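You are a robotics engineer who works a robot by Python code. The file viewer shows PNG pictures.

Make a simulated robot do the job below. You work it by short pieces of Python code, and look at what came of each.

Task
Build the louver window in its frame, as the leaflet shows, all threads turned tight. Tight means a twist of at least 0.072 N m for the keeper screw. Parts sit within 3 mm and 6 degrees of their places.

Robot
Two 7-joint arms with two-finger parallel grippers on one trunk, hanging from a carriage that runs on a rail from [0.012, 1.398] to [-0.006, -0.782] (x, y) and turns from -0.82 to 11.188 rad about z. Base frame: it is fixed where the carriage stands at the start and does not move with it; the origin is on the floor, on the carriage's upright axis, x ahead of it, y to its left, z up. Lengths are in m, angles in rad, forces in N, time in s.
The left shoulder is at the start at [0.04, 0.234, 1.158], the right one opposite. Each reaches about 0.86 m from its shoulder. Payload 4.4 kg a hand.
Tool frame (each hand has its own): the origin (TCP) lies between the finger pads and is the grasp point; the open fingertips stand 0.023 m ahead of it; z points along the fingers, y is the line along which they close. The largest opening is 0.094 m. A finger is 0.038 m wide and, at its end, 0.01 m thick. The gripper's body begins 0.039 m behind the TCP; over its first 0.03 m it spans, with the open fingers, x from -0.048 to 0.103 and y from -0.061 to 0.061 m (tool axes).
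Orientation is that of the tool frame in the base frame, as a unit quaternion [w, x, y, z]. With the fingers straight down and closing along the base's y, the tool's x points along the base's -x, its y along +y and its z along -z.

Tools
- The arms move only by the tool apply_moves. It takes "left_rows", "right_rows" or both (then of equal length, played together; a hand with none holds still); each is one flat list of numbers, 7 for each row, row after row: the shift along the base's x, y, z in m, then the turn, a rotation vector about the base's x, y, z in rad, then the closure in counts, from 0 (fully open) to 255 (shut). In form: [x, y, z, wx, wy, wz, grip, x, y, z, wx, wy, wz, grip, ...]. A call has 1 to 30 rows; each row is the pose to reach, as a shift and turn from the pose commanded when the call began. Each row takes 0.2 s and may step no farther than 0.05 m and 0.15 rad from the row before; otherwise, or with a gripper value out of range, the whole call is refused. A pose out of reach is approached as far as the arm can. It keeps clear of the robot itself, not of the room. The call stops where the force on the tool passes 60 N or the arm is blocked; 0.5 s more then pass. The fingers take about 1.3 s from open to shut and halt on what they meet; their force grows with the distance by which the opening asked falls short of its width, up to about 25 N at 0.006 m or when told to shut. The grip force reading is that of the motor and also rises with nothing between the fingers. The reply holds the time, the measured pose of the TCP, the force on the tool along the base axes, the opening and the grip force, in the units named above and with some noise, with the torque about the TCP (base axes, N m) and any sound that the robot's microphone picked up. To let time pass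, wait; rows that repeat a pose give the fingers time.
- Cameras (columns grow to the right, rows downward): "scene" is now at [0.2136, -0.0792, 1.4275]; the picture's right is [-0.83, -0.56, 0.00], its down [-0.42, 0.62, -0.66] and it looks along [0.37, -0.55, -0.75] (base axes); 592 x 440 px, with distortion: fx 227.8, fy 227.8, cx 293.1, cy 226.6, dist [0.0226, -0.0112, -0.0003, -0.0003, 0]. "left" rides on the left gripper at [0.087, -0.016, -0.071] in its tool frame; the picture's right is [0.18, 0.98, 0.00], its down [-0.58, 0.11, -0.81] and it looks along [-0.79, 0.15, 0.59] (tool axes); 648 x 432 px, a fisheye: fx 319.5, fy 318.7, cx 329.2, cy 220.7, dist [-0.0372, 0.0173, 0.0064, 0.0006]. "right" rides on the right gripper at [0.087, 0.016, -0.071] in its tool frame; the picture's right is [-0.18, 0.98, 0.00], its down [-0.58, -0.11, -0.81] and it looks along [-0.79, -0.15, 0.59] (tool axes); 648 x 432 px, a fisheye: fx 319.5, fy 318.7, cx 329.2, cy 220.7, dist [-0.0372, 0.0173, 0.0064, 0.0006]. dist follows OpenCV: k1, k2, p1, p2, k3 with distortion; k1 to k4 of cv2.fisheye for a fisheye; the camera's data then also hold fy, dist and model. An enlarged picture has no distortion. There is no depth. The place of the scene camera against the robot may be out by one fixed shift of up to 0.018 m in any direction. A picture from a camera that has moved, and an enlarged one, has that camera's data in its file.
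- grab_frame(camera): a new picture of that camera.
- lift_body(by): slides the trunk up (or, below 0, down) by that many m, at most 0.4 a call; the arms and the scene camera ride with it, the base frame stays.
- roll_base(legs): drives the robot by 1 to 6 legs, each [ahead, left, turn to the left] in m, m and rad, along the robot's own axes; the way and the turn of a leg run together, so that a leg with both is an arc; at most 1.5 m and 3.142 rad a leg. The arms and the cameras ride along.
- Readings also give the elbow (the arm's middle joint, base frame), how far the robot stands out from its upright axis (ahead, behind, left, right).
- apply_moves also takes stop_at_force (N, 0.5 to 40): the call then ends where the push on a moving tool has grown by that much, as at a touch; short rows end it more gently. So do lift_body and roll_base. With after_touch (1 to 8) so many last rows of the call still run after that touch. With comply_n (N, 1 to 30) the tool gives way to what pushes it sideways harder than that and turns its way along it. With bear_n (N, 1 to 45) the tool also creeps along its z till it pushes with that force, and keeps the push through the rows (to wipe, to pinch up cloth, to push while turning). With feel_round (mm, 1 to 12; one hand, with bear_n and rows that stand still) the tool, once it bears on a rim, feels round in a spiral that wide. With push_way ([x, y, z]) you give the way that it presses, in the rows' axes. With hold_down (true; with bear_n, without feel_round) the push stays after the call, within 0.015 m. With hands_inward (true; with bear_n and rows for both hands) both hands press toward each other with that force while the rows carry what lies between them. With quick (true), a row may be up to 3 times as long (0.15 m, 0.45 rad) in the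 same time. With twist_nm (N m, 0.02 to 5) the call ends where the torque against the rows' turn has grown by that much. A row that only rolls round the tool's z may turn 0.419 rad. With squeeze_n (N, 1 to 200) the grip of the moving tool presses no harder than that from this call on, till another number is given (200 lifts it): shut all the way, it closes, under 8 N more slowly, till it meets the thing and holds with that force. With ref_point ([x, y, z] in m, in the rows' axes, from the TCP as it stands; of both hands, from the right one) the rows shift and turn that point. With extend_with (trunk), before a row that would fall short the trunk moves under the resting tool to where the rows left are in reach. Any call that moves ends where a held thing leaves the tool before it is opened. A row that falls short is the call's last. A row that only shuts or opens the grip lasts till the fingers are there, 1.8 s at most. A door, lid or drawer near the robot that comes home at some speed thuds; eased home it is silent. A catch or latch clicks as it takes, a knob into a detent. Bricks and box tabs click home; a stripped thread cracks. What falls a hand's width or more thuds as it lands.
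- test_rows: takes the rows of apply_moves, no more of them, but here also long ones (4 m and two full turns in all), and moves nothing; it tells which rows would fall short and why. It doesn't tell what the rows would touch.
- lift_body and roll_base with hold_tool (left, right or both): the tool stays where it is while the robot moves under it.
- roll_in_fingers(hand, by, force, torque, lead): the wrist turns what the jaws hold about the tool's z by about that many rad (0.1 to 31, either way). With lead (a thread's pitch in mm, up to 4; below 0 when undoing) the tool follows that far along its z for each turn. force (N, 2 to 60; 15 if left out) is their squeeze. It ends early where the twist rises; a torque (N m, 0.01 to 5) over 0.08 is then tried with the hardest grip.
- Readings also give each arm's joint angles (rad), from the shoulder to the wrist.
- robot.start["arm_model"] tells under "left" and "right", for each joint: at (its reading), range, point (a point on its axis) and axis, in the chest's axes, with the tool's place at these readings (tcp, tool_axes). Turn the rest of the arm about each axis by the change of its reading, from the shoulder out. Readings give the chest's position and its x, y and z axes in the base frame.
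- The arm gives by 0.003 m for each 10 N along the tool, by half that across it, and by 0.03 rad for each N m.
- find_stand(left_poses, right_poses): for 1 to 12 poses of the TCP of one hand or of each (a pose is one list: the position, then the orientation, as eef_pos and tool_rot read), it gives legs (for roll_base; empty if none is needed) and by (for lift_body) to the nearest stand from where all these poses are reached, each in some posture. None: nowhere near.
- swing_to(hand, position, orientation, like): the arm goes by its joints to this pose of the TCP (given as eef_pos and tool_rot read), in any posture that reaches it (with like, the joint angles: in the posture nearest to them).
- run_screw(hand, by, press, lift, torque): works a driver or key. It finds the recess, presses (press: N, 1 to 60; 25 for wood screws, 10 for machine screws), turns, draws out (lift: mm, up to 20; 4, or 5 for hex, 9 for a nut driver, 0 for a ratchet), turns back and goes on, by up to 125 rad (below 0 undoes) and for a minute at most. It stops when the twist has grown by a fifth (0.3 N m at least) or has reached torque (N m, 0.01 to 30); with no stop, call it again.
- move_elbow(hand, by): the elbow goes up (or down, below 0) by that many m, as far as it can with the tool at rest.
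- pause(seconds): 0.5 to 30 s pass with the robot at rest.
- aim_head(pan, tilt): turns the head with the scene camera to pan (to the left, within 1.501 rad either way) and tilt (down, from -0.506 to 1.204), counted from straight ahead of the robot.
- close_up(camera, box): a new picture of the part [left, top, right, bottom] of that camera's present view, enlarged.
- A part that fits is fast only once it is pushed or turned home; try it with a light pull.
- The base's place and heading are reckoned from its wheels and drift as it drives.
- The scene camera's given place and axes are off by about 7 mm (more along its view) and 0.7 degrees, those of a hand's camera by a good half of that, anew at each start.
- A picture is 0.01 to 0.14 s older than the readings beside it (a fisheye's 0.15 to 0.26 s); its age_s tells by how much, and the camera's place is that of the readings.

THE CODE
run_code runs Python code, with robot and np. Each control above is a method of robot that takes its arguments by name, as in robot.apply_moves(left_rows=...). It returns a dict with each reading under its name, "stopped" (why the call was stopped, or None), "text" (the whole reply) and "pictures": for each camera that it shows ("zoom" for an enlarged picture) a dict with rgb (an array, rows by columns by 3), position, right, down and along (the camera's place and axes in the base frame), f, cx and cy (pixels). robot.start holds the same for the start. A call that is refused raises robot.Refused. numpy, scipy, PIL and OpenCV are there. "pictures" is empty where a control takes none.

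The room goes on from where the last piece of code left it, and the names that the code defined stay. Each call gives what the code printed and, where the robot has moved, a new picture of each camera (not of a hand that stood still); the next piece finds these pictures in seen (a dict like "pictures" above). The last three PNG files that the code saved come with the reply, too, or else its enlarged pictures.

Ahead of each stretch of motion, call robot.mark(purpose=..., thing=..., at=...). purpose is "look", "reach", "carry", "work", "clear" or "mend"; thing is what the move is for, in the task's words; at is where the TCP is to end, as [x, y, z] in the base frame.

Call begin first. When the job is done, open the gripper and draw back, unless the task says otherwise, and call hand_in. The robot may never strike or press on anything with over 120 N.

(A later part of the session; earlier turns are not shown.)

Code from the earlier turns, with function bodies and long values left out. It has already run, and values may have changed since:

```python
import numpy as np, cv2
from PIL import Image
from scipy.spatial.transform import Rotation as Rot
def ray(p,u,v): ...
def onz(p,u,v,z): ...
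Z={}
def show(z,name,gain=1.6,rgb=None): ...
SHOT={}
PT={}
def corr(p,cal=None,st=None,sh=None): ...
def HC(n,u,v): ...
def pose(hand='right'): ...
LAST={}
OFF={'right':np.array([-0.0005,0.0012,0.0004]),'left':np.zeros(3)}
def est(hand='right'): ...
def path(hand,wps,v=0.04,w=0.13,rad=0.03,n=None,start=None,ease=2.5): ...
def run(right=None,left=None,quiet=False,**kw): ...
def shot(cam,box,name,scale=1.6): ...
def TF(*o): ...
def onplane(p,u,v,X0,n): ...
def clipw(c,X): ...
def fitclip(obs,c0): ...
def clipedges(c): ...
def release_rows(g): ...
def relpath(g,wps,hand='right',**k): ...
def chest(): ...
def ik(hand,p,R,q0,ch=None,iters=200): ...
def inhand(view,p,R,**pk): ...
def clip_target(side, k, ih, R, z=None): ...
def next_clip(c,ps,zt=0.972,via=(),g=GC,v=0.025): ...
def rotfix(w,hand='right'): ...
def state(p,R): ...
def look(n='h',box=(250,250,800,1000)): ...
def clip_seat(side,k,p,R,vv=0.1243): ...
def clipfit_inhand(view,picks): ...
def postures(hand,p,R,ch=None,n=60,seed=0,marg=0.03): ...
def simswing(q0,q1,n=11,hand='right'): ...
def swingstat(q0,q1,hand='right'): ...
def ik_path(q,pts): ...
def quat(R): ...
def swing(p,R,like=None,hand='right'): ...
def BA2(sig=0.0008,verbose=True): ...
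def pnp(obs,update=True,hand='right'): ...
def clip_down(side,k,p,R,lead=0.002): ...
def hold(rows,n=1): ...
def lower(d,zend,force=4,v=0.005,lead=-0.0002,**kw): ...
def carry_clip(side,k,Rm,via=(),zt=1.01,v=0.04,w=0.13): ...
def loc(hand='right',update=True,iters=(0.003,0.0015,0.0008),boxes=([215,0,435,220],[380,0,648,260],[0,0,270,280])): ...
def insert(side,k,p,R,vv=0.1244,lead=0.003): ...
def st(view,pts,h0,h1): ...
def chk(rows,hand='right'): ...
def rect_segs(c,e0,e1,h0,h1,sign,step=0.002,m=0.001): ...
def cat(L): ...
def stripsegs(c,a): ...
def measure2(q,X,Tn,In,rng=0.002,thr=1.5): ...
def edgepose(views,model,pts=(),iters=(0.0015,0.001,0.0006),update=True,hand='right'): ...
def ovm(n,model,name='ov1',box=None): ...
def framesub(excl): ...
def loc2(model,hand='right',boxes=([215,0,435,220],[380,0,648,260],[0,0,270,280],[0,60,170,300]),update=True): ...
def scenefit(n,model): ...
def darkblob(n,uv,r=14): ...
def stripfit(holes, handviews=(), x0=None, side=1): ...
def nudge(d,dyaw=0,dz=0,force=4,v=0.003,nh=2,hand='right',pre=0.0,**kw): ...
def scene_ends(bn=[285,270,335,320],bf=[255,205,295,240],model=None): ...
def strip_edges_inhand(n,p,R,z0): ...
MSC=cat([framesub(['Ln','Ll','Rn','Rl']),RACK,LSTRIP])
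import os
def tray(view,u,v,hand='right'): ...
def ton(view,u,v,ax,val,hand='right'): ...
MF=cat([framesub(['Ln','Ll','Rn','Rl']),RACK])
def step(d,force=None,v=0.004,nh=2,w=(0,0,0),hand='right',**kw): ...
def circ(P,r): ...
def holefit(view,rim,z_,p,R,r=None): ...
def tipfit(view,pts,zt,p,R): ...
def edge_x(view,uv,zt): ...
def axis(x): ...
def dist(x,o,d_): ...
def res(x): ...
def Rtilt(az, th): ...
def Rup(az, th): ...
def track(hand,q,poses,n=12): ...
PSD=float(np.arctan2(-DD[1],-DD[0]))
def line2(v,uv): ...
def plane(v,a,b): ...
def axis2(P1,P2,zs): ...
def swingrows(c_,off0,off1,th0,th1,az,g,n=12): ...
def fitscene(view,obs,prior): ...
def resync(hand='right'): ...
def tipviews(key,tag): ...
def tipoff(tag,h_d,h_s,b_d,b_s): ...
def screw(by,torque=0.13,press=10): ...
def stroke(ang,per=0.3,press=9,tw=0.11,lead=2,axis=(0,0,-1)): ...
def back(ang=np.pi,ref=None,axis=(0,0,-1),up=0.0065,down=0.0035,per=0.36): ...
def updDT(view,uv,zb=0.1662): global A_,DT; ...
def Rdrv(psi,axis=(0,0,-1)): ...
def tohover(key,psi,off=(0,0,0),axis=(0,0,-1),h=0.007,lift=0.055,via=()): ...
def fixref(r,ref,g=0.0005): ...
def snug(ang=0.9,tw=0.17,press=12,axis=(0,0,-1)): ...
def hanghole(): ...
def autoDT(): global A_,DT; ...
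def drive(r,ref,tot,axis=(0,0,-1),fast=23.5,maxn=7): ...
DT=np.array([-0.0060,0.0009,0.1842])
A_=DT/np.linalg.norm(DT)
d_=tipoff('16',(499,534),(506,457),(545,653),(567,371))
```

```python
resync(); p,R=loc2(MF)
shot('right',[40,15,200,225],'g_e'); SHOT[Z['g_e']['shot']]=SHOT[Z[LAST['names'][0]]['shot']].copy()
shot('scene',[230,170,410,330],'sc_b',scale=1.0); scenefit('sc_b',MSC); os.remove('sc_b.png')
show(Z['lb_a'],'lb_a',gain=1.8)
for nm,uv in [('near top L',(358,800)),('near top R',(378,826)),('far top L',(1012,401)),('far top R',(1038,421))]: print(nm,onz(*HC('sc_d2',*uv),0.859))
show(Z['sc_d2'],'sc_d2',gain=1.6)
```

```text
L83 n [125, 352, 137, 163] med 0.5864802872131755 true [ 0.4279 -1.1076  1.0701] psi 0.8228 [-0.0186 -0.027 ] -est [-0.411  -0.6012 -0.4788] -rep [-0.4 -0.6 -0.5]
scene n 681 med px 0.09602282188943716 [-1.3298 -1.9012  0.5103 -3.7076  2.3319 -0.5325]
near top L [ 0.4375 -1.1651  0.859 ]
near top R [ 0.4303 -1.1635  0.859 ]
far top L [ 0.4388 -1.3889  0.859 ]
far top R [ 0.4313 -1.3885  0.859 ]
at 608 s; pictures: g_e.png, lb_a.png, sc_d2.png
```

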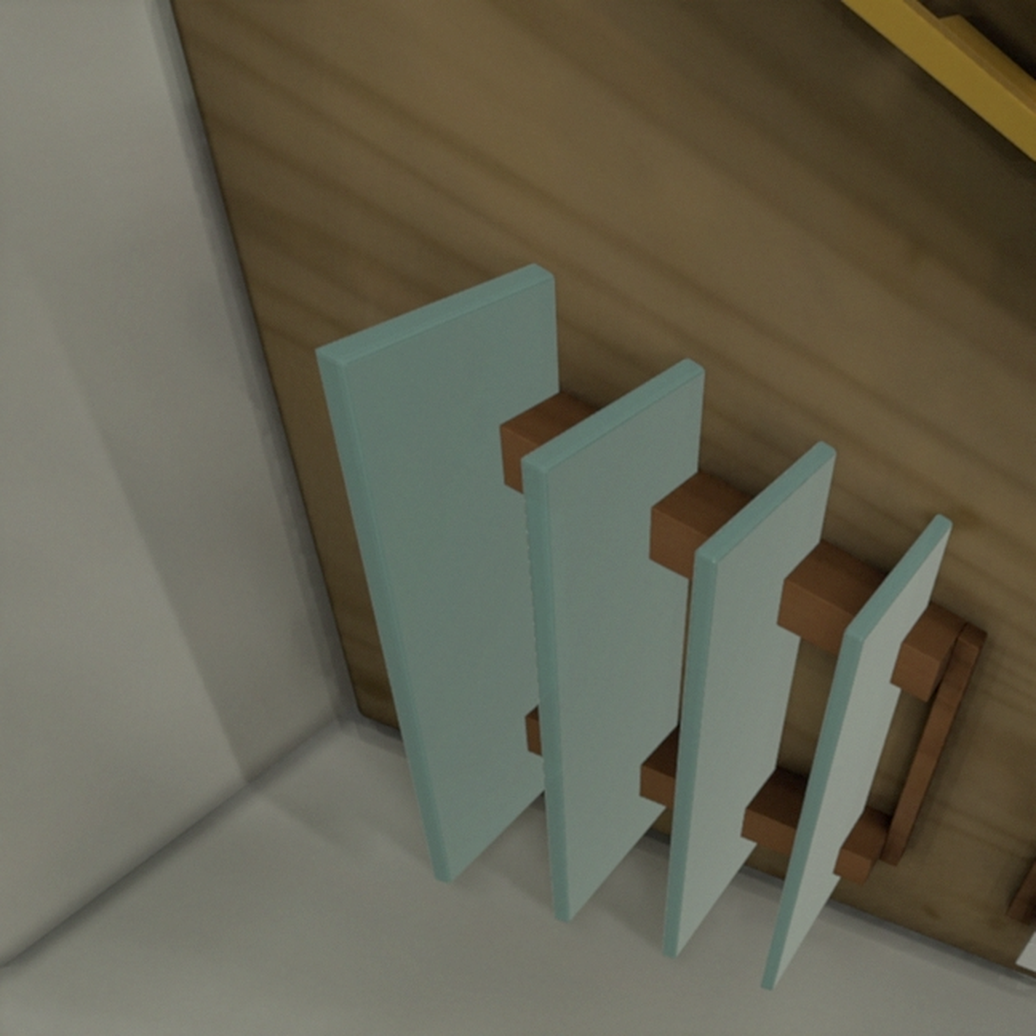

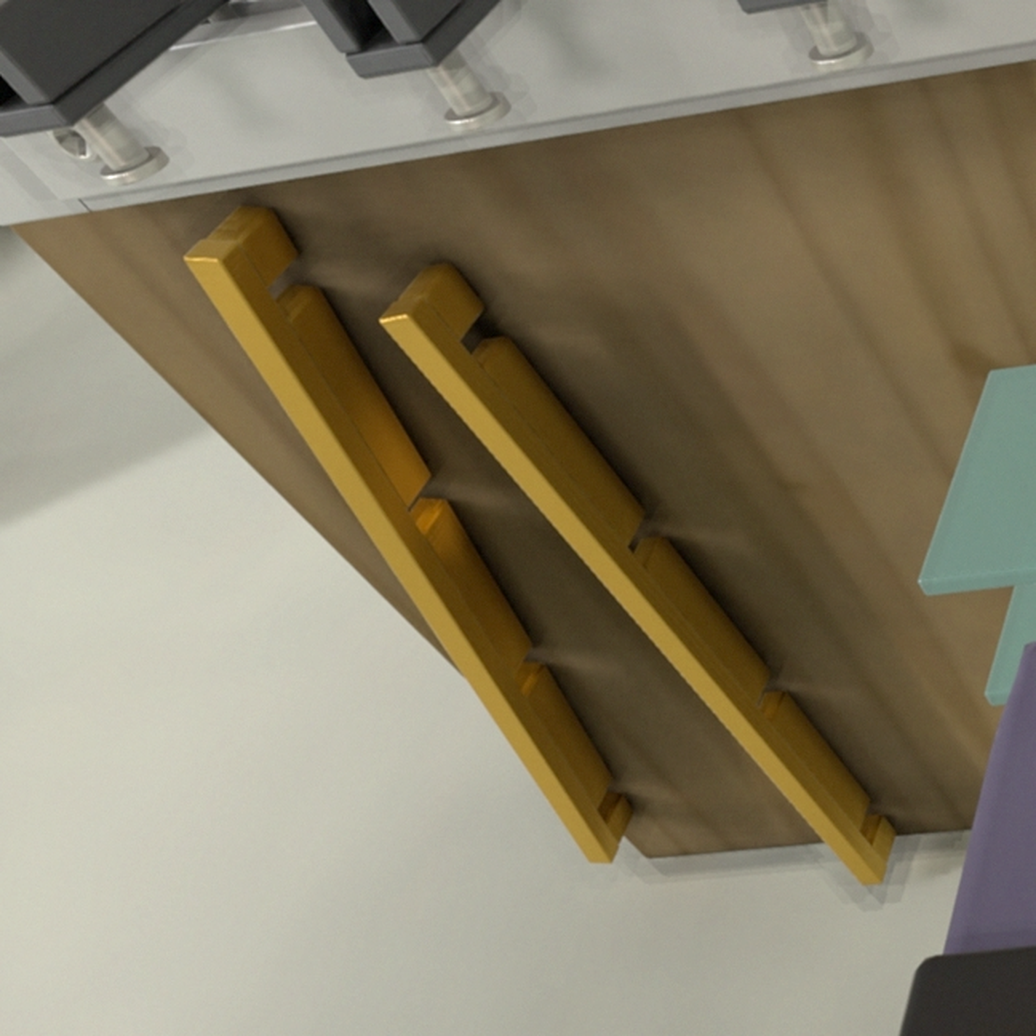

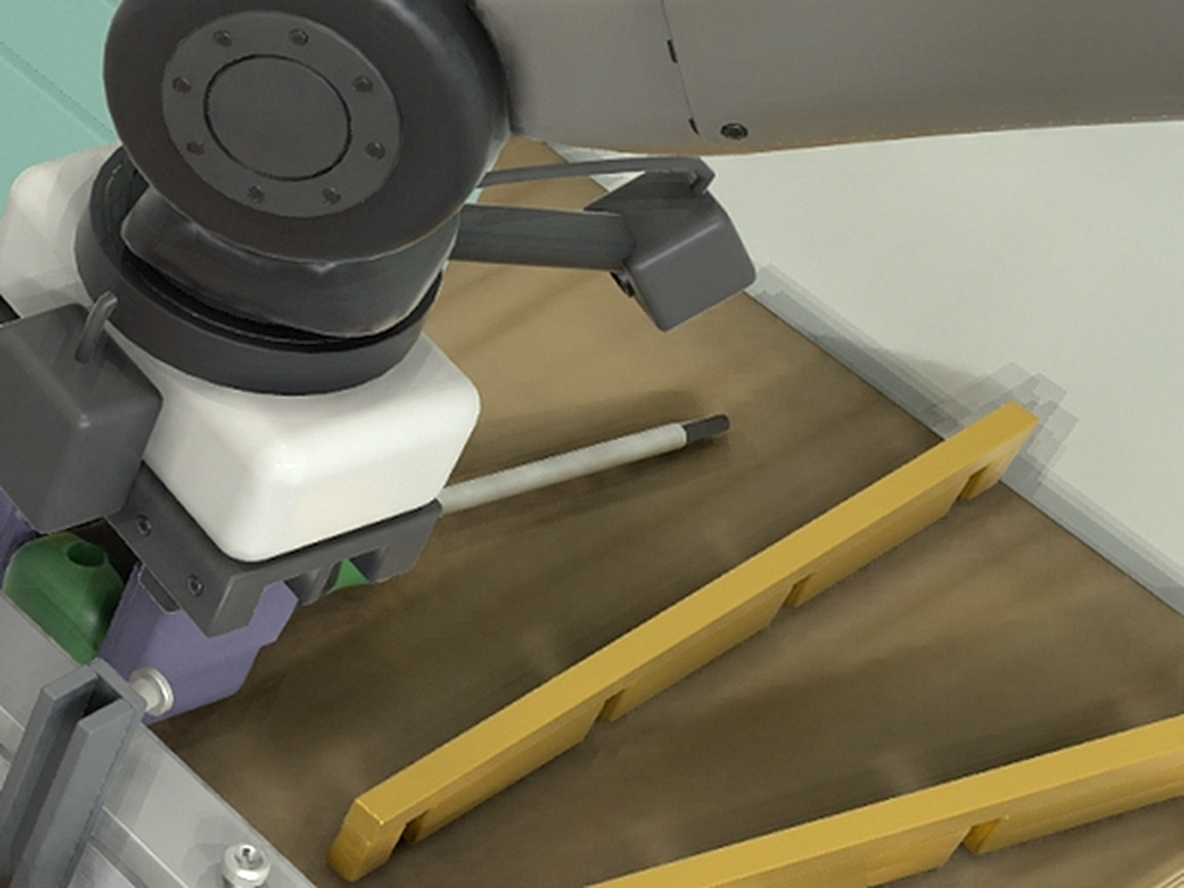

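```python
TT=np.array([0.4785,-1.345,0.8405]); rd=np.array([np.cos(PSD),np.sin(PSD),0])
def Rlay(b): return Rtilt(PSD,-b)     # fingers lean toward the tip's side by b
a0=np.radians(40); Rs=Rlay(a0+0.033); print(Rs@A_)
e,Re=est()
robot.mark(purpose='carry',thing='screwdriver',at=[0.507,-1.169,0.866])
Rm=Rtilt(1.2,-0.25)
rows=path('right',[(e+[0,0,0.03],Re,255),(np.array([0.455,-1.21,0.93])-Rm@DT,Rm,255),(TT+[0,0.003,0.045]-Rs@DT,Rs,255),(TT+[0,0,0.003]-Rs@DT,Rs,255)],v=0.035,w=0.12,rad=0.02)
chk(rows); run(hold(rows,2))
p,R=loc2(MF); print('tip',p+R@DT)
shot('right',[290,0,370,80],'d18',scale=1.2)
z=shot('scene',[385,195,435,235],'s18',scale=1.5)
```

```text
[-0.1104 -0.6336 -0.7658]
12 every row is in reach
right est [ 0.4988 -1.2282  0.9846] psi 1.4059 | rep-est [ 0.9667 -0.1758 -0.8956] [ 2.4209 -2.2445 -8.9663] 
   F [-0.4, -0.4, -1.3] T [0.05, -0.07, 0.0] gap 0.0316 24.9 q [0.784, 1.855, -1.201, 1.88, 1.094, -1.623, -0.803]
L84 n [0, 3, 1, 1] med 0.31950251903467863 true [ 0.5002 -1.2259  0.9848] psi 1.4045 [-0.1041 -0.6578] -est [1.3892 2.3309 0.1359] -rep [0.4 2.5 1. ]
tip [ 0.4809 -1.3425  0.8434]
at 611 s; pictures: scene, right, d18.png, s18.png
```

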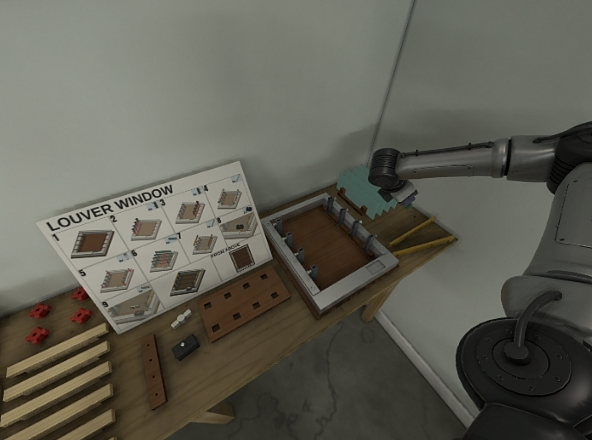

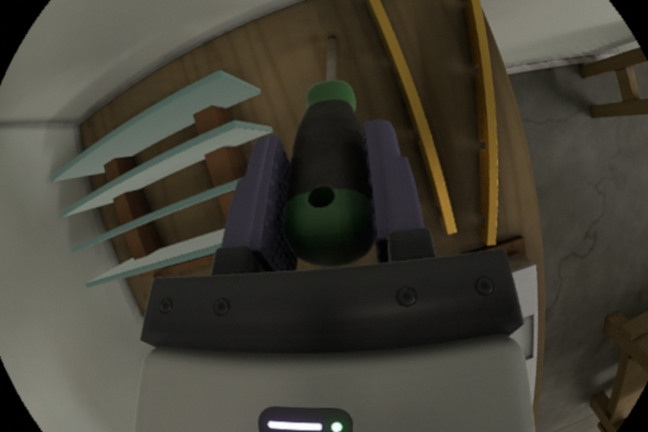

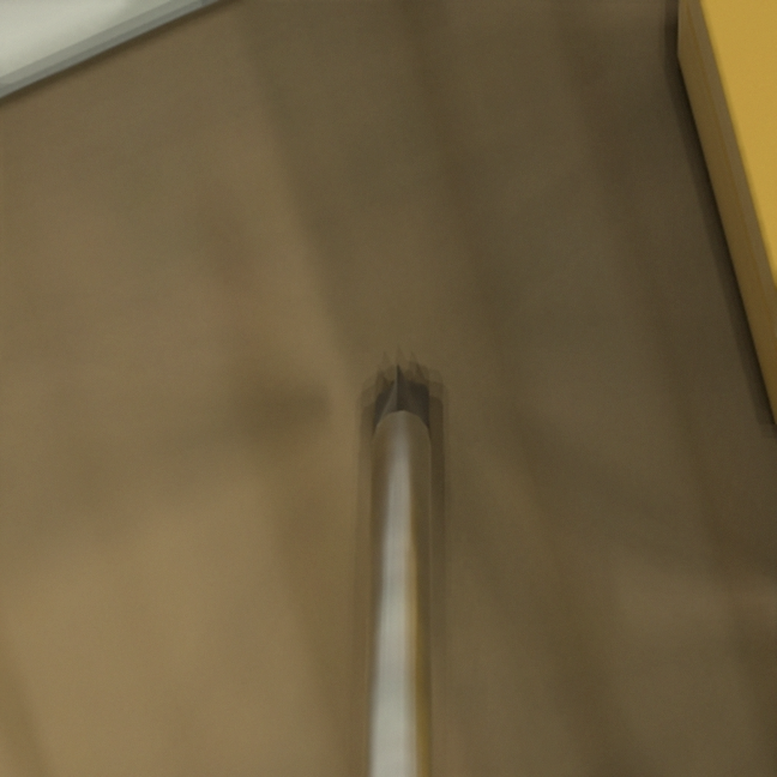

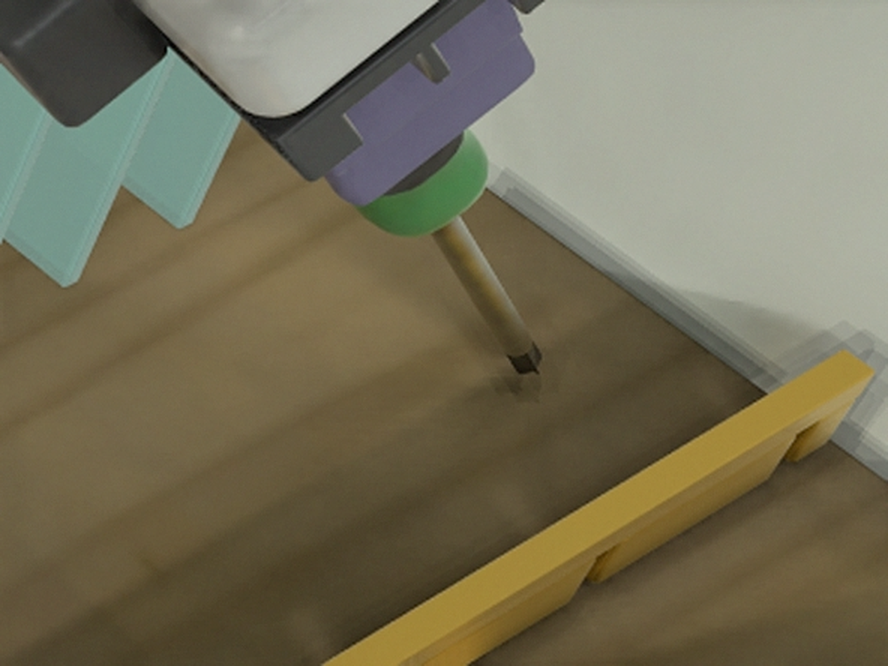

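```python
OFF['right']=OFF['right']-np.array([0.0014,0.0023,0.0001])
print(est('right'),pose('right'))
z=shot('scene',[0,0,592,440],'sc_full',1.6); show(z,'a',1.3)
z=shot('right',[0,0,648,432],'r_full',1.4); show(z,'b',1.3)
```

```text
(array([ 0.4988, -1.2282,  0.9847]), array([[-0.1222, -0.9864, -0.1096],
       [-0.7343,  0.1642, -0.6587],
       [ 0.6677, -0.    , -0.7444]])) (array([ 0.4998, -1.2284,  0.9837]), array([[-0.1303, -0.9849, -0.1138],
       [-0.7348,  0.173 , -0.6558],
       [ 0.6657, -0.0018, -0.7463]]))
at 611 s; pictures: a.png, r_full.png, b.png
```

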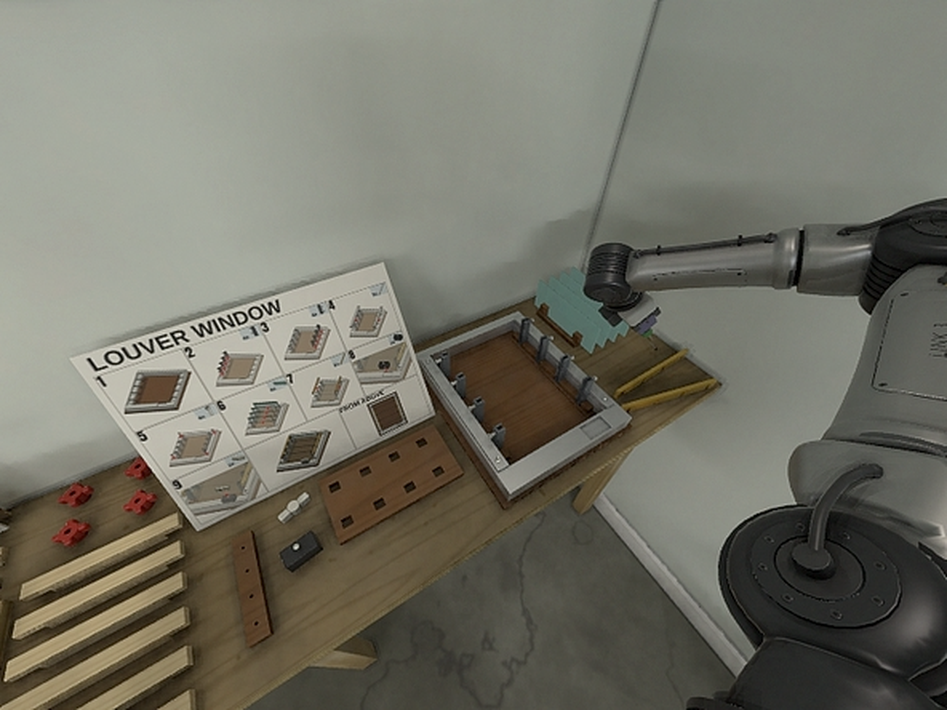

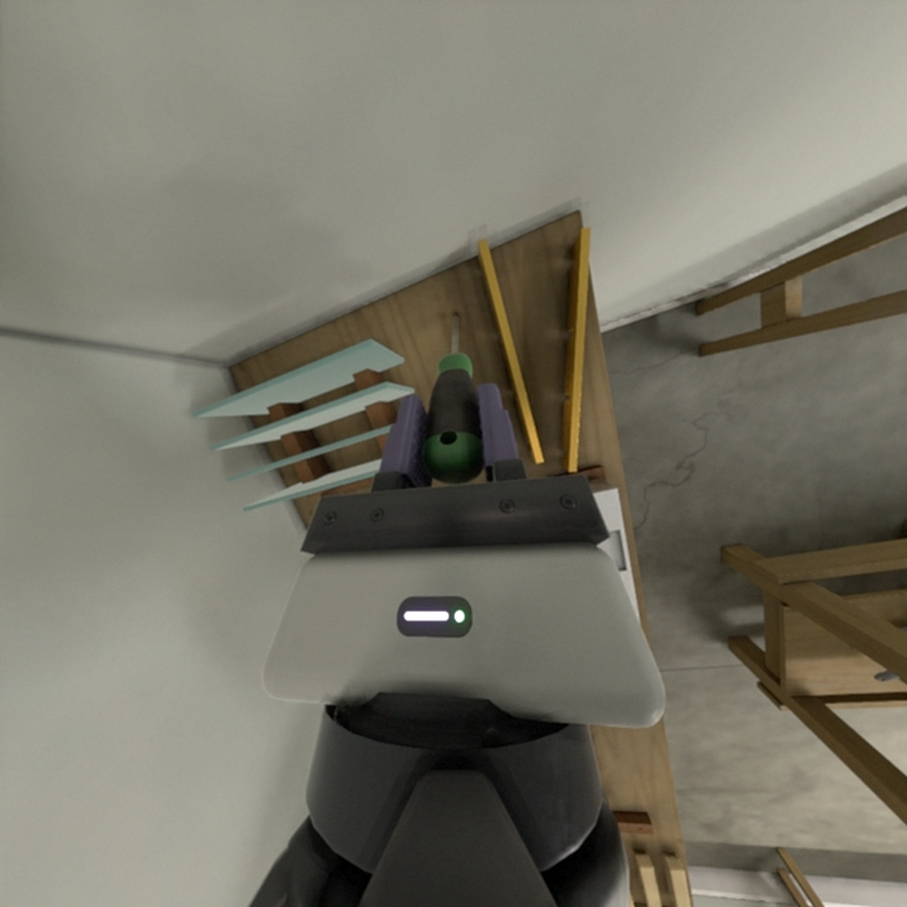

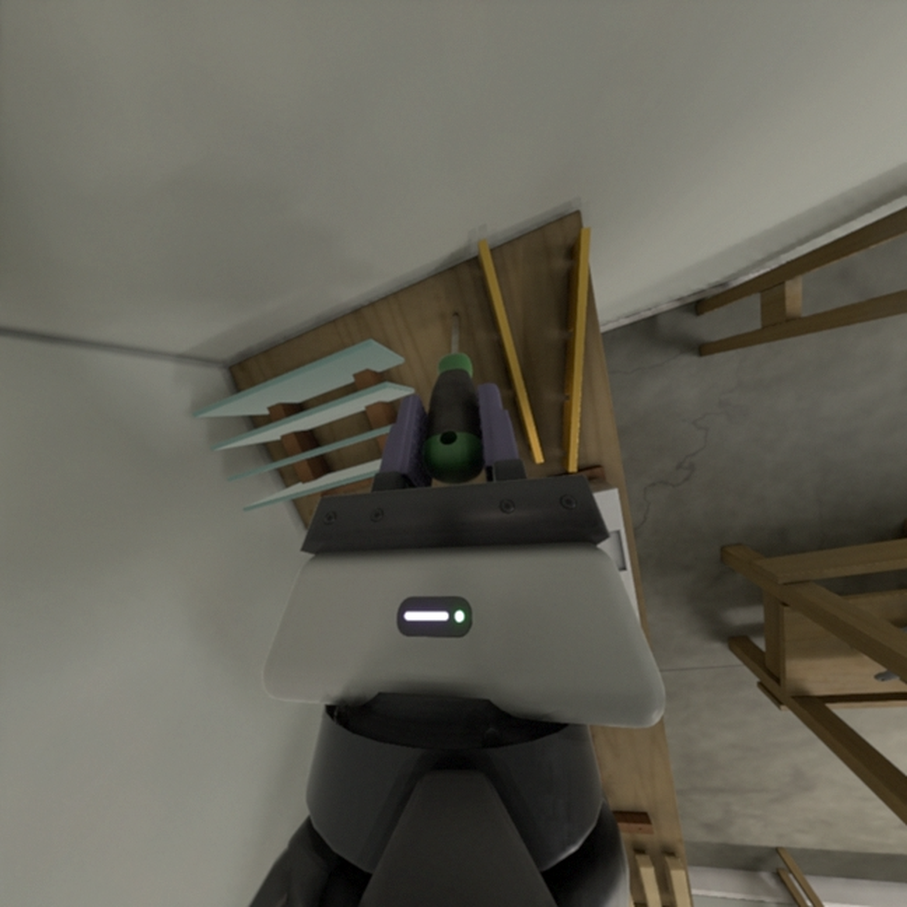

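```python
rd=np.array([np.cos(PSD),np.sin(PSD),0]); COP=np.array([0,0,0.006]); Lp=0.178
TT0=np.array([0.4785,-1.345,0.8400])
def pivpose(s):
    al=np.radians(40+(84-40)*s); b=0.731*(1-s); R=Rlay(b)
    c=TT0+Lp*(np.sin(al)*rd+np.cos(al)*np.array([0,0,1.]))
    return c-R@COP,R
for s in np.linspace(0,1,6): print(s,pivpose(s)[0])
def pivrows(ss):
    e,Re=est('right')
    return np.array([np.r_[pivpose(s)[0]-e,Rot.from_matrix(pivpose(s)[1]@Re.T).as_rotvec(),255] for s in ss])
ss=np.r_[0.01,0.03,0.06,np.arange(0.1,0.51,0.05),0.53,0.55]
rows=pivrows(ss); chk(rows)
robot.mark(purpose='carry',thing='screwdriver',at=[0.507,-1.170,0.8655])
r=run(right=hold(rows,1),stop_at_force=14)
z=shot('right',[170,130,470,400],'pv1',1.4); show(z,'a',1.5)
z=shot('scene',[350,150,470,260],'pv1s',1.4); show(z,'b',1.5)
```

```text
0.0 [ 0.4979 -1.2282  0.9808]
0.2 [ 0.501  -1.2096  0.9622]
0.4 [ 0.5036 -1.1942  0.9408]
0.6000000000000001 [ 0.5056 -1.1824  0.917 ]
0.8 [ 0.5069 -1.1744  0.8914]
1.0 [ 0.5076 -1.1704  0.8646]
14 every row is in reach
right est [ 0.5051 -1.185   0.9231] psi 1.4059 | rep-est [0.7365 2.3329 1.2461] [-15.3689   2.2643  -2.6331] 
   F [-0.1, -0.6, 2.0] T [-0.42, 0.08, -0.02] gap 0.0316 24.6 q [0.817, 1.831, -1.302, 1.857, 1.335, -1.299, -0.819]
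at 615 s; pictures: scene, right, a.png, pv1s.png, b.png
```

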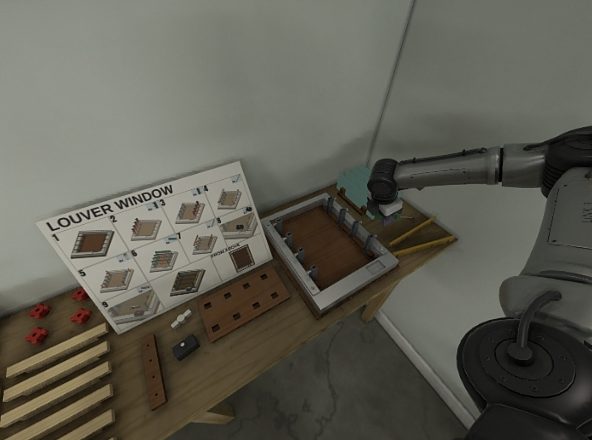

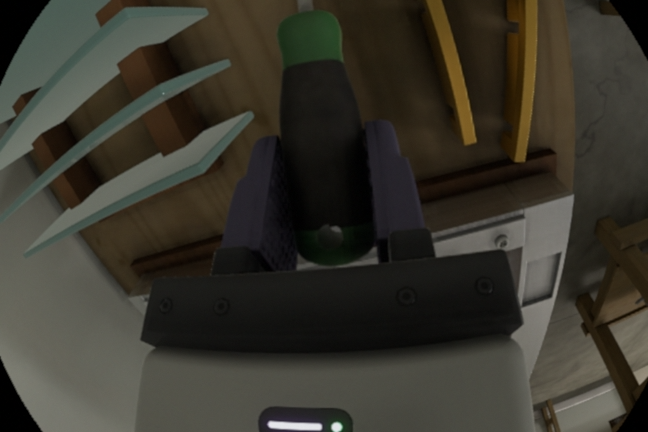

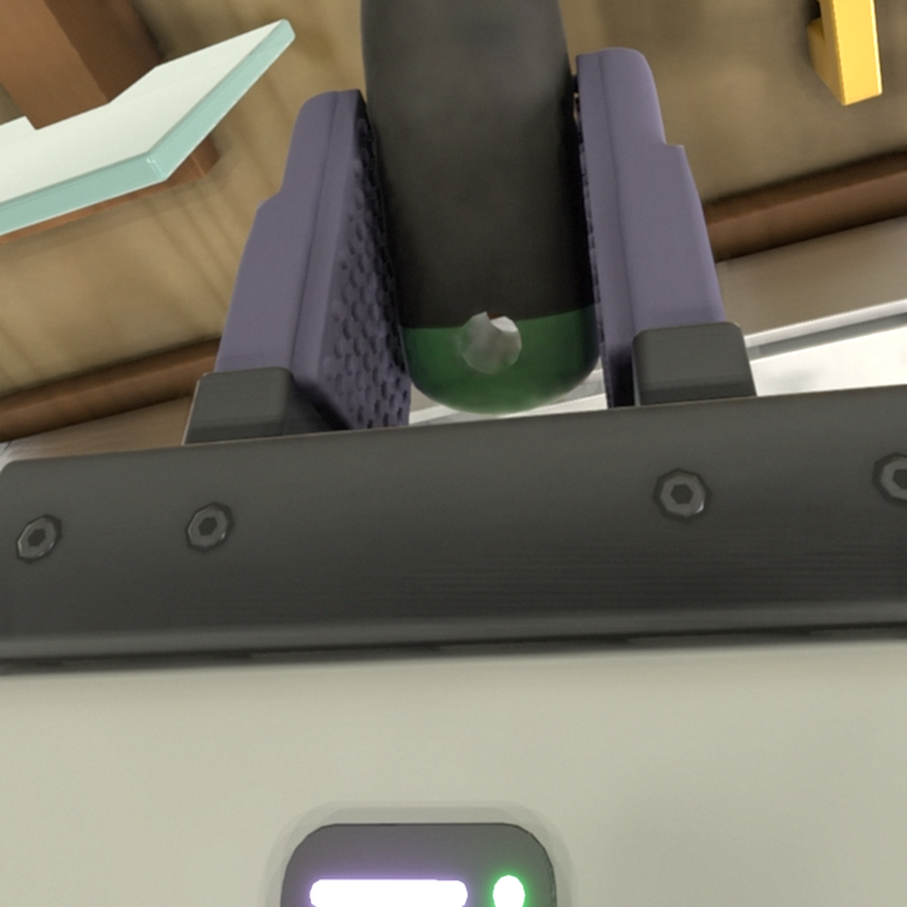

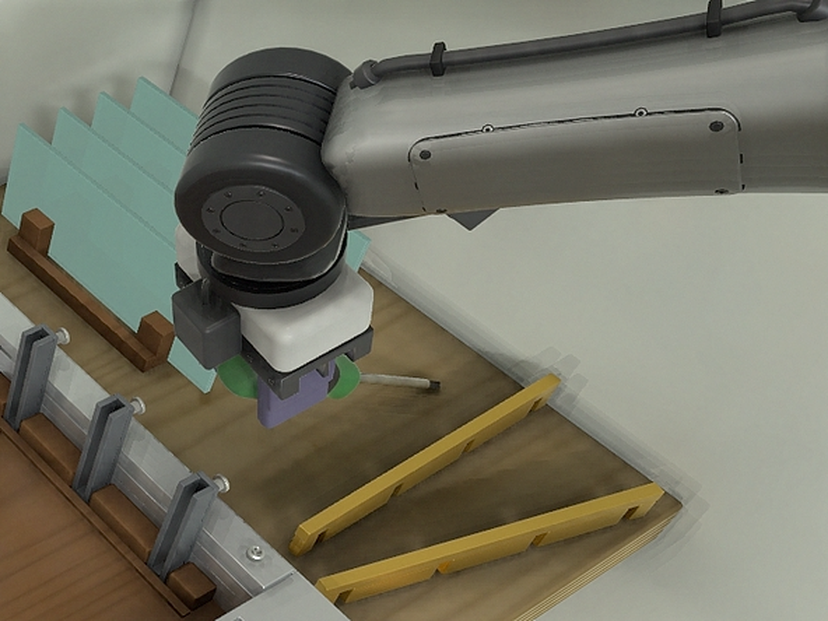

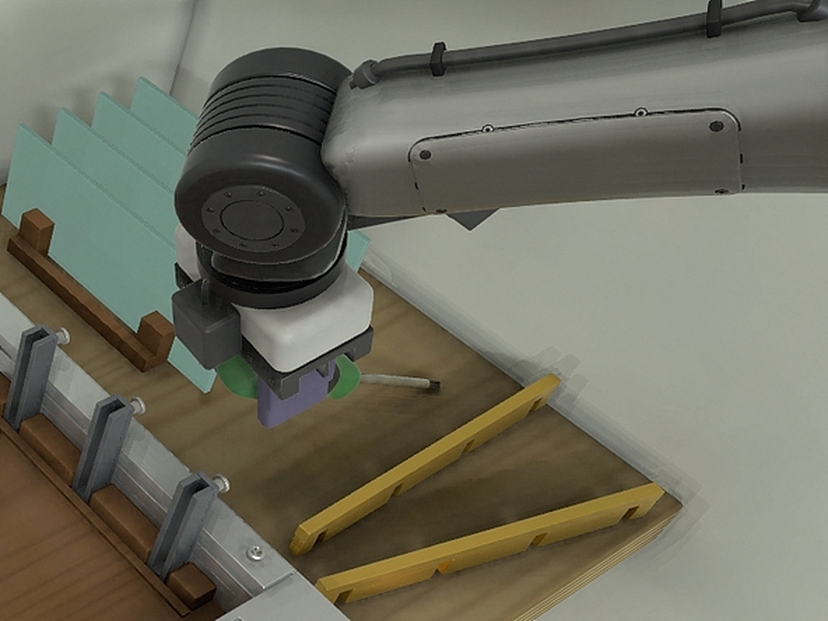

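```python
def pivrows2(ss):
    e,Re=est('right'); out=[]
    for s in ss:
        p,R=pivpose(s); k=(s-0.55)/0.45
        p=p+k*np.array([0.0,0.003,0.001])
        out.append(np.r_[p-e,Rot.from_matrix(R@Re.T).as_rotvec(),255])
    return np.array(out)
ss=np.r_[0.57,0.6,np.arange(0.64,0.89,0.04),0.91,0.935,0.955,0.97,0.985,1.0]
rows=pivrows2(ss); chk(rows)
r=run(right=hold(rows,2),stop_at_force=6)
z=shot('right',[170,0,470,300],'pv2',1.4); show(z,'a',1.5)
z=shot('scene',[350,170,470,270],'pv2s',1.4); show(z,'b',1.5)
```

```text
15 every row is in reach
aim was [ 0.5076 -1.1674  0.8656]
right est [ 0.5079 -1.1663  0.8675] psi 1.4059 | rep-est [0. 0. 0.] [-32.8215  10.0478  -7.0931] 
   F [0.2, 0.5, -0.8] T [0.03, -0.01, -0.01] gap 0.0316 25.1 q [0.82, 1.792, -1.438, 1.752, 1.599, -0.972, -0.995]
>> stopped in row 16 (right hand): the force on the tool changed by as much as was asked; the commanded pose now lies on the row's line, as far along as the tool got ["stopped in row 16 (right hand): the force on the tool changed by as much as was asked; the commanded pose now lies on the row's line, as far along as the tool got"]
at 619 s; pictures: scene, right, left, a.png, pv2s.png, b.png
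```

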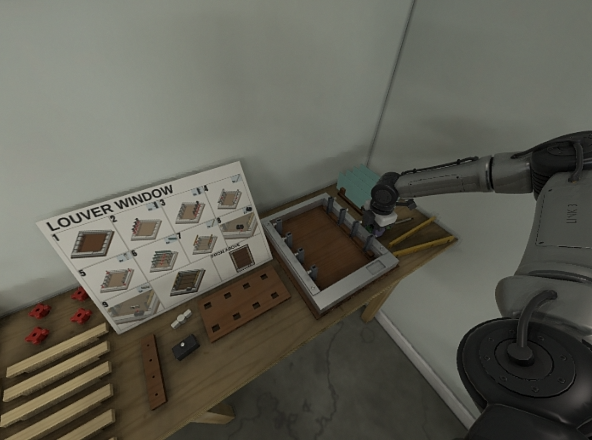

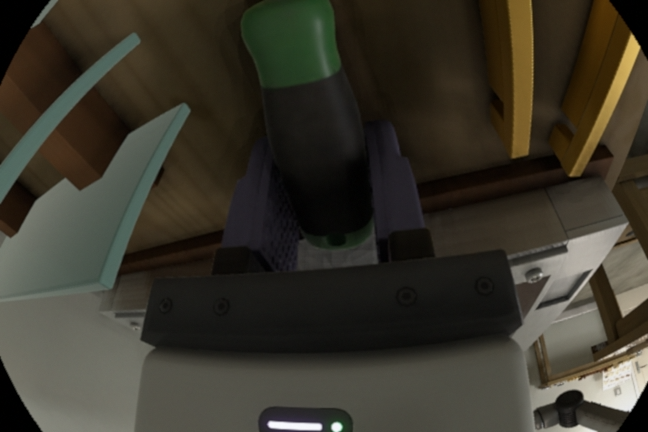

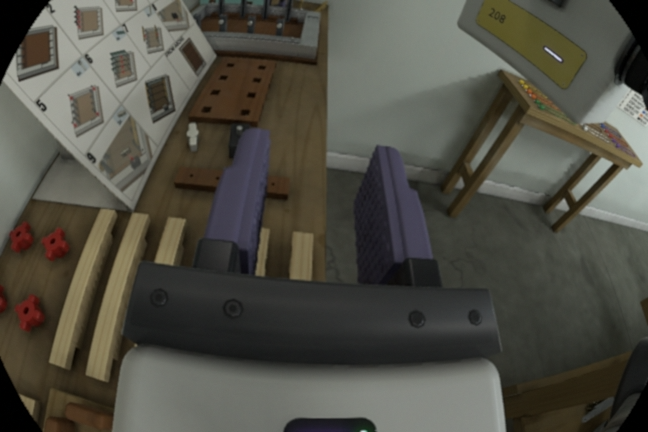

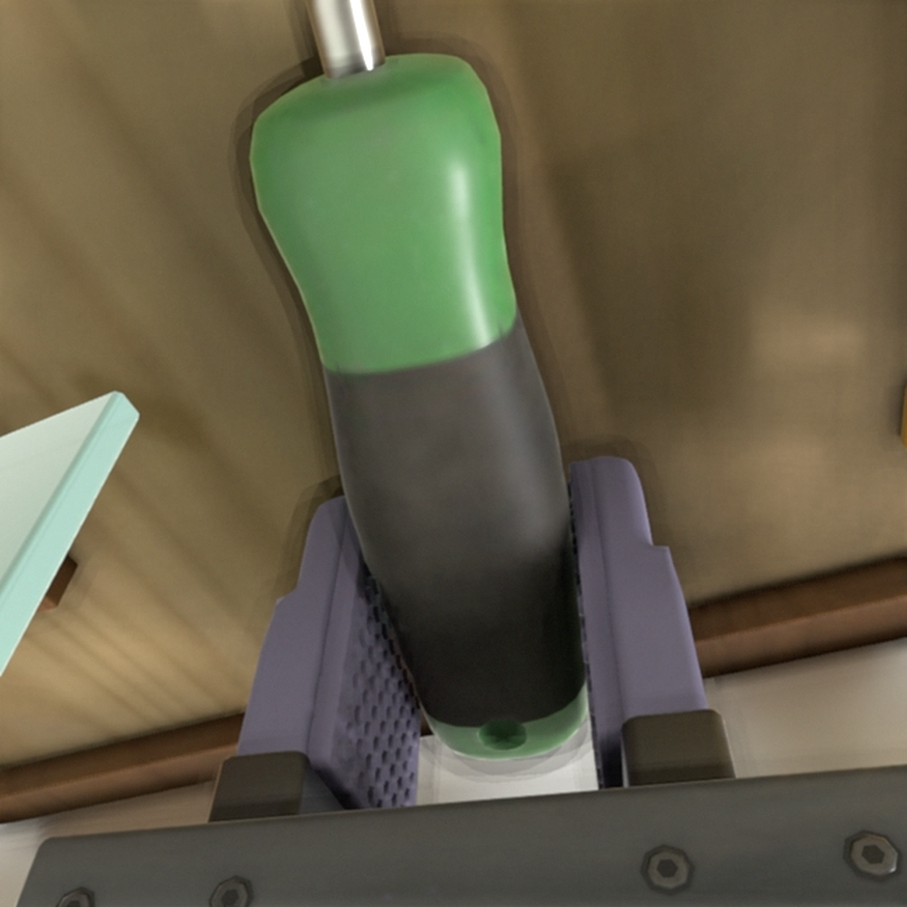

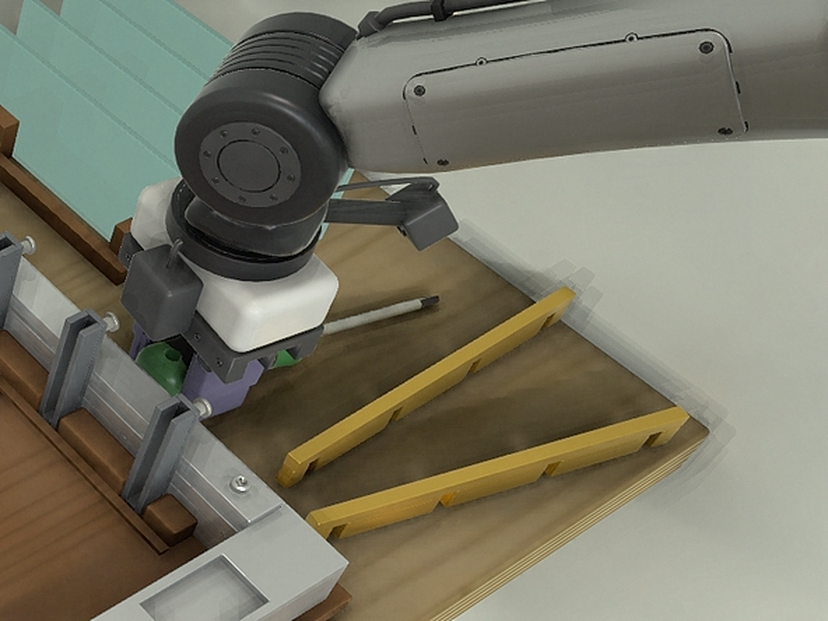

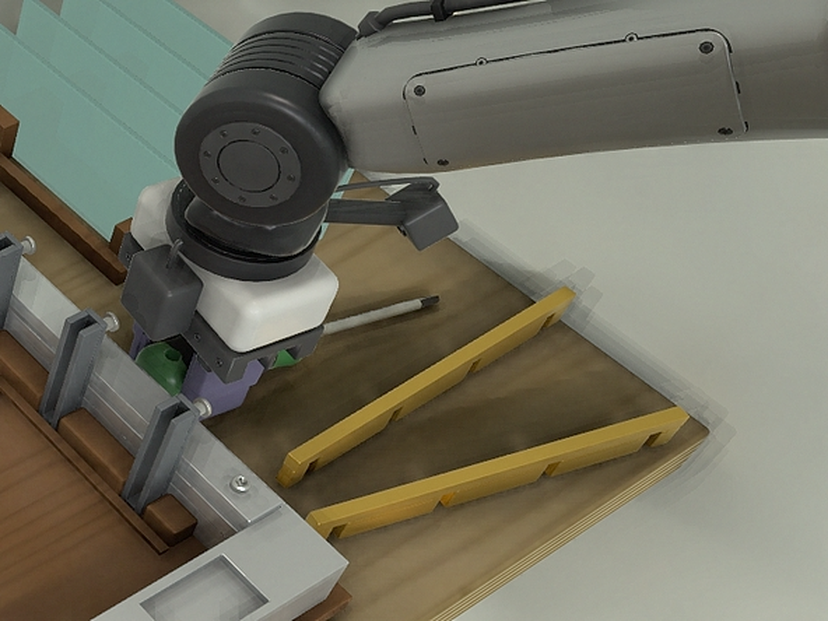

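```python
p,R=pose('right'); print(p,R)
```

```text
[ 0.5079 -1.1663  0.8675] [[-0.171  -0.9852 -0.0102]
 [-0.9847  0.1712 -0.0328]
 [ 0.034   0.0044 -0.9994]]
at 619 s; pictures: none, as the robot has not moved
```

```python
Z['pv2s']['shot']=Z['sc_b']['shot']
z=Z['pv2s']; s=z['scale']
o,d=ray(corr(z),(438+.5)/s-.5,(300+.5)/s-.5)
print('tip',o+d*((p-o)@R[:,1])/(d@R[:,1]))
o,d=ray(corr(z),(330+.5)/s-.5,(327+.5)/s-.5)
print('shaft',o+d*((p-o)@R[:,1])/(d@R[:,1]))
a=ton('pv2',354,70,1,0.0); print(a,p+R@a)
a=ton('pv2',503,733,1,0.0); print(a,p+R@a)
```

```text
tip [ 0.4775 -1.3403  0.8398]
shaft [ 0.4914 -1.2606  0.8495]
[0.0714 0.     0.019 ] [ 0.4955 -1.2372  0.8509]
[-0.0141  0.     -0.0056] [ 0.5104 -1.1523  0.8727]
at 619 s; pictures: none, as the robot has not moved
```

```python
z=shot('scene',[135,228,205,285],'lf6',1.2); show(z,'a',1.3)
z=shot('scene',[180,205,262,275],'lf7',1.2); show(z,'b',1.3)
z=shot('scene',[105,258,215,335],'lf9',1.2); show(z,'c',1.3)
```

```text
at 619 s; pictures: b.png, lf9.png, c.png
```

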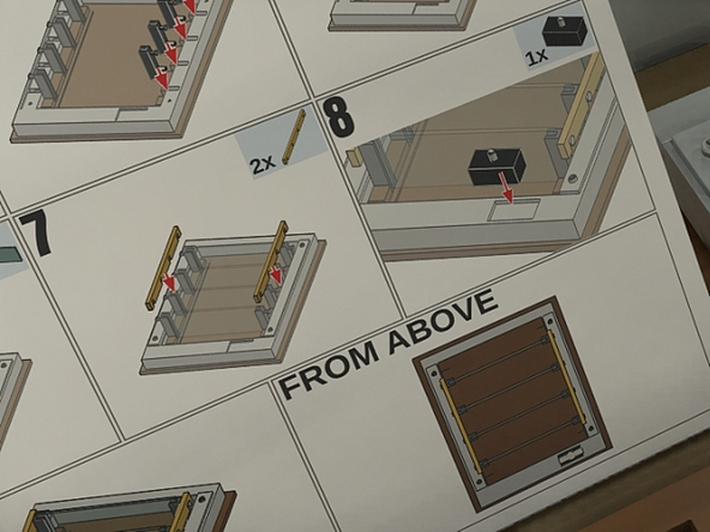

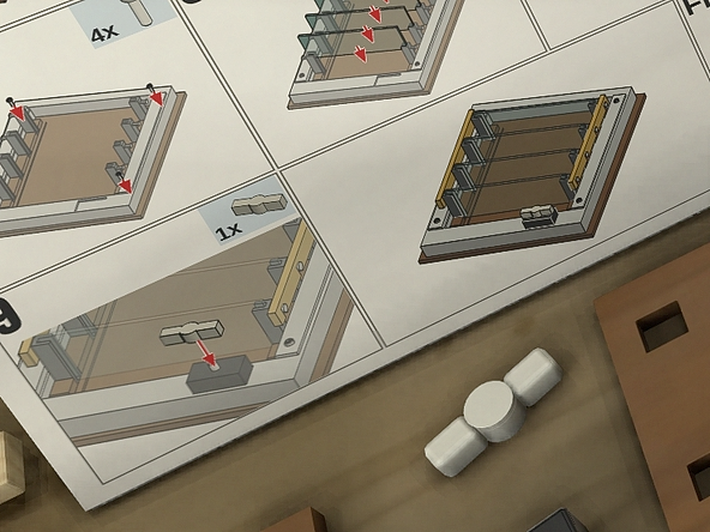

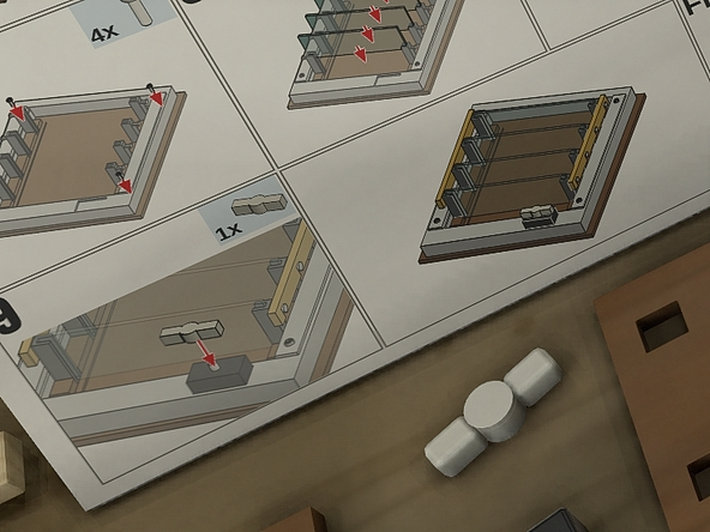

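```python
print({k:np.round(v,4) for k,v in PT.items()})
for n in ['g_a','g_b','g_c','g_d','g_e','L66_2','L67_2','L56_2','sc_d']:
    c=corr(Z[n]); print(n,Z[n]['rgb'].shape,Z[n]['scale'],np.round(c['position'],3),np.round(c['along'],2),round(c['f']),Z[n]['shot'] in SHOT)
def sheet(names,cols=3,w=620,gain=1.5,name='a',draw=None):
    ims=[]
    for n in names:
        a=Z[n]['rgb'].astype(float); a=(255*np.clip(a/255*gain,0,1)**0.85).astype(np.uint8)
        i=Image.fromarray(a); k=min(w/i.width,w/i.height); i=i.resize((int(i.width*k),int(i.height*k)),Image.LANCZOS); ims.append(i)
    rows=(len(ims)+cols-1)//cols; S=Image.new('RGB',(cols*w,rows*w))
    for j,i in enumerate(ims): S.paste(i,((j%cols)*w,(j//cols)*w))
    S.save(name+'.png')
sheet(['g_a','g_b','g_c','g_d','g_e','L66_2','L67_2','L56_2','sc_d'],w=480)
```

```text
{'F3fl': array([ 0.5531, -0.7124,  0.8505]), 'F3fr': array([ 0.5529, -0.7292,  0.8505]), 'F3nl': array([ 0.5384, -0.7121,  0.8508]), 'F3nr': array([ 0.5383, -0.7289,  0.8509]), 'F4fl': array([ 0.5525, -0.7663,  0.8508]), 'F4fr': array([ 0.5525, -0.7834,  0.8508]), 'F4nl': array([ 0.5377, -0.766 ,  0.8508]), 'F4nr': array([ 0.5378, -0.7829,  0.8508]), 'FrFR': array([ 0.7218, -1.1273,  0.8802]), 'FrNL': array([ 0.3758, -0.8466,  0.8798]), 'FrNR': array([ 0.372 , -1.1222,  0.8802]), 'HLf': array([ 0.6872, -0.866 ,  0.8753]), 'HLn': array([ 0.4311, -0.8626,  0.8753]), 'HRf': array([ 0.6849, -1.112 ,  0.8753]), 'HRn': array([ 0.4278, -1.108 ,  0.8753]), 'Hd': array([ 0.5499, -0.5465,  0.854 ]), 'K1': array([ 0.5284, -0.4659,  0.8502]), 'K2': array([ 0.4923, -0.4653,  0.8503]), 'K3': array([ 0.4562, -0.465 ,  0.8502]), 'K4': array([ 0.4201, -0.4646,  0.8502]), 'N1fl': array([ 0.4897, -0.6035,  0.8506]), 'N1fr': array([ 0.4894, -0.6199,  0.8504]), 'N1nl': array([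 0.4752, -0.6033,  0.8504]), 'N1nr': array([ 0.4746, -0.6198,  0.8509]), 'N2fl': array([ 0.4889, -0.6571,  0.8506]), 'N2fr': array([ 0.489 , -0.6739,  0.8503]), 'N2nl': array([ 0.4745, -0.6572,  0.8505]), 'N2nr': array([ 0.4743, -0.6738,  0.8504]), 'N4fl': array([ 0.4875, -0.7652,  0.8506]), 'N4fr': array([ 0.4874, -0.7825,  0.8505]), 'N4nl': array([ 0.4729, -0.7653,  0.8508]), 'N4nr': array([ 0.4728, -0.7823,  0.8508]), 'Pfl': array([ 0.4063, -1.0246,  0.8802]), 'Pfr': array([ 0.4053, -1.0752,  0.8802]), 'Pnl': array([ 0.3773, -1.0239,  0.8804]), 'Pnr': array([ 0.3767, -1.0752,  0.88  ]), 'Rnr': array([ 0.4551, -0.8099,  0.8496]), 'SAl': array([ 0.4242, -0.5317,  0.8473]), 'SAr': array([ 0.4209, -0.7879,  0.8474]), 'SBl': array([ 0.3844, -0.5287,  0.8472]), 'SBr': array([ 0.3756, -0.7848,  0.8471]), 'Sc1': array([ 0.5334, -0.4827,  0.8636]), 'Sc2': array([ 0.5037, -0.4455,  0.8635]), 'Sc3': array([ 0.4407, -0.4368,  0.8636]), 'Sc4': array([ 0.4073, -0.4869,  0.8639]), 'stud': array([ 0.4767, -0.5399,  0.8755]), 'C1head': array([ 0.3995, -0.8275,  0.9019]), 'C1pin': array([ 0.395 , -0.8274,  0.8594]), 'JLi': array([ 0.4154, -0.8516,  0.8769]), 'JLo': array([ 0.4143, -0.8471,  0.8796]), 'L1fi': array([ 0.4675, -0.876 ,  0.8762]), 'L1fo': array([ 0.4678, -0.8525,  0.8763]), 'L1ni': array([ 0.458 , -0.8761,  0.8756]), 'L2fi': array([ 0.5317, -0.8769,  0.8759]), 'L2ni': array([ 0.5217, -0.8769,  0.8761]), 'L3fi': array([ 0.5952, -0.8776,  0.8763]), 'L3ni': array([ 0.5861, -0.8775,  0.8765]), 'L4fi': array([ 0.6596, -0.8787,  0.8758]), 'L4ni': array([ 0.65  , -0.8787,  0.876 ]), 'Rnl': array([ 0.4582, -0.5905,  0.8496]), 'gN1fl': array([ 0.4897, -0.6033,  0.8506]), 'gN1fr': array([ 0.4895, -0.6201,  0.8506]), 'gN1nl': array([ 0.4751, -0.6031,  0.8506]), 'gN1nr': array([ 0.4749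, -0.6199,  0.8506]), 'gF1fl': array([ 0.5545, -0.6042,  0.8506]), 'gF1fr': array([ 0.5543, -0.621 ,  0.8506]), 'gF1nl': array([ 0.5399, -0.604 ,  0.8506]), 'gF1nr': array([ 0.5397, -0.6208,  0.8506]), 'gN2fl': array([ 0.489 , -0.6573,  0.8506]), 'gN2fr': array([ 0.4888, -0.6741,  0.8506]), 'gN2nl': array([ 0.4744, -0.6571,  0.8506]), 'gN2nr': array([ 0.4742, -0.6739,  0.8506]), 'gF2fl': array([ 0.5538, -0.6582,  0.8506]), 'gF2fr': array([ 0.5536, -0.675 ,  0.8506]), 'gF2nl': array([ 0.5392, -0.6581,  0.8506]), 'gF2nr': array([ 0.539 , -0.6749,  0.8506]), 'gN3fl': array([ 0.4883, -0.7114,  0.8506]), 'gN3fr': array([ 0.4881, -0.7282,  0.8506]), 'gN3nl': array([ 0.4737, -0.7112,  0.8506]), 'gN3nr': array([ 0.4735, -0.728 ,  0.8506]), 'gF3fl': array([ 0.5531, -0.7123,  0.8506]), 'gF3fr': array([ 0.5529, -0.7291,  0.8506]), 'gF3nl': array([ 0.5385, -0.7121,  0.8506]), 'gF3nr': array([ 0.5383, -0.7289,  0.8506]), 'gN4fl': array([ 0.4876, -0.7655,  0.8506]), 'gN4fr': array([ 0.4874, -0.7823,  0.8506]), 'gN4nl': array([ 0.473 , -0.7653,  0.8506]), 'gN4nr': array([ 0.4728, -0.7821,  0.8506]), 'gF4fl': array([ 0.5525, -0.7664,  0.8506]), 'gF4fr': array([ 0.5522, -0.7832,  0.8506]), 'gF4nl': array([ 0.5379, -0.7662,  0.8506]), 'gF4nr': array([ 0.5376, -0.783 ,  0.8506])}
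g_a (648, 648, 3) 1.6 [ 0.444 -1.019  1.143] [-0.14 -0.79 -0.6 ] 453 True
g_b (648, 648, 3) 1.6 [ 0.444 -1.019  1.143] [-0.14 -0.79 -0.6 ] 1054 True
g_c (648, 648, 3) 1.6 [ 0.444 -1.019  1.143] [-0.14 -0.79 -0.6 ] 735 True
g_d (648, 648, 3) 1.6 [ 0.699 -1.024  1.145] [-0.13 -0.78 -0.61] 753 True
g_e (648, 648, 3) 1.6 [ 0.356 -1.16   1.145] [ 0.64  0.47 -0.61] 522 True
L66_2 (648, 648, 3) 1.6 [ 0.473 -1.247  0.981] [ 0.28  0.76 -0.58] 264 True
L67_2 (648, 648, 3) 1.6 [ 0.477 -1.252  0.937] [ 0.28  0.76 -0.58] 264 True
L56_2 (648, 648, 3) 1.6 [ 0.662 -1.201  1.006] [ 0.15  0.8  -0.58] 264 True
sc_d (444, 592, 3) 2.0 [ 0.229 -0.673  1.435] [ 0.56 -0.35 -0.75] 1843 True
at 619 s; pictures: a.png
```

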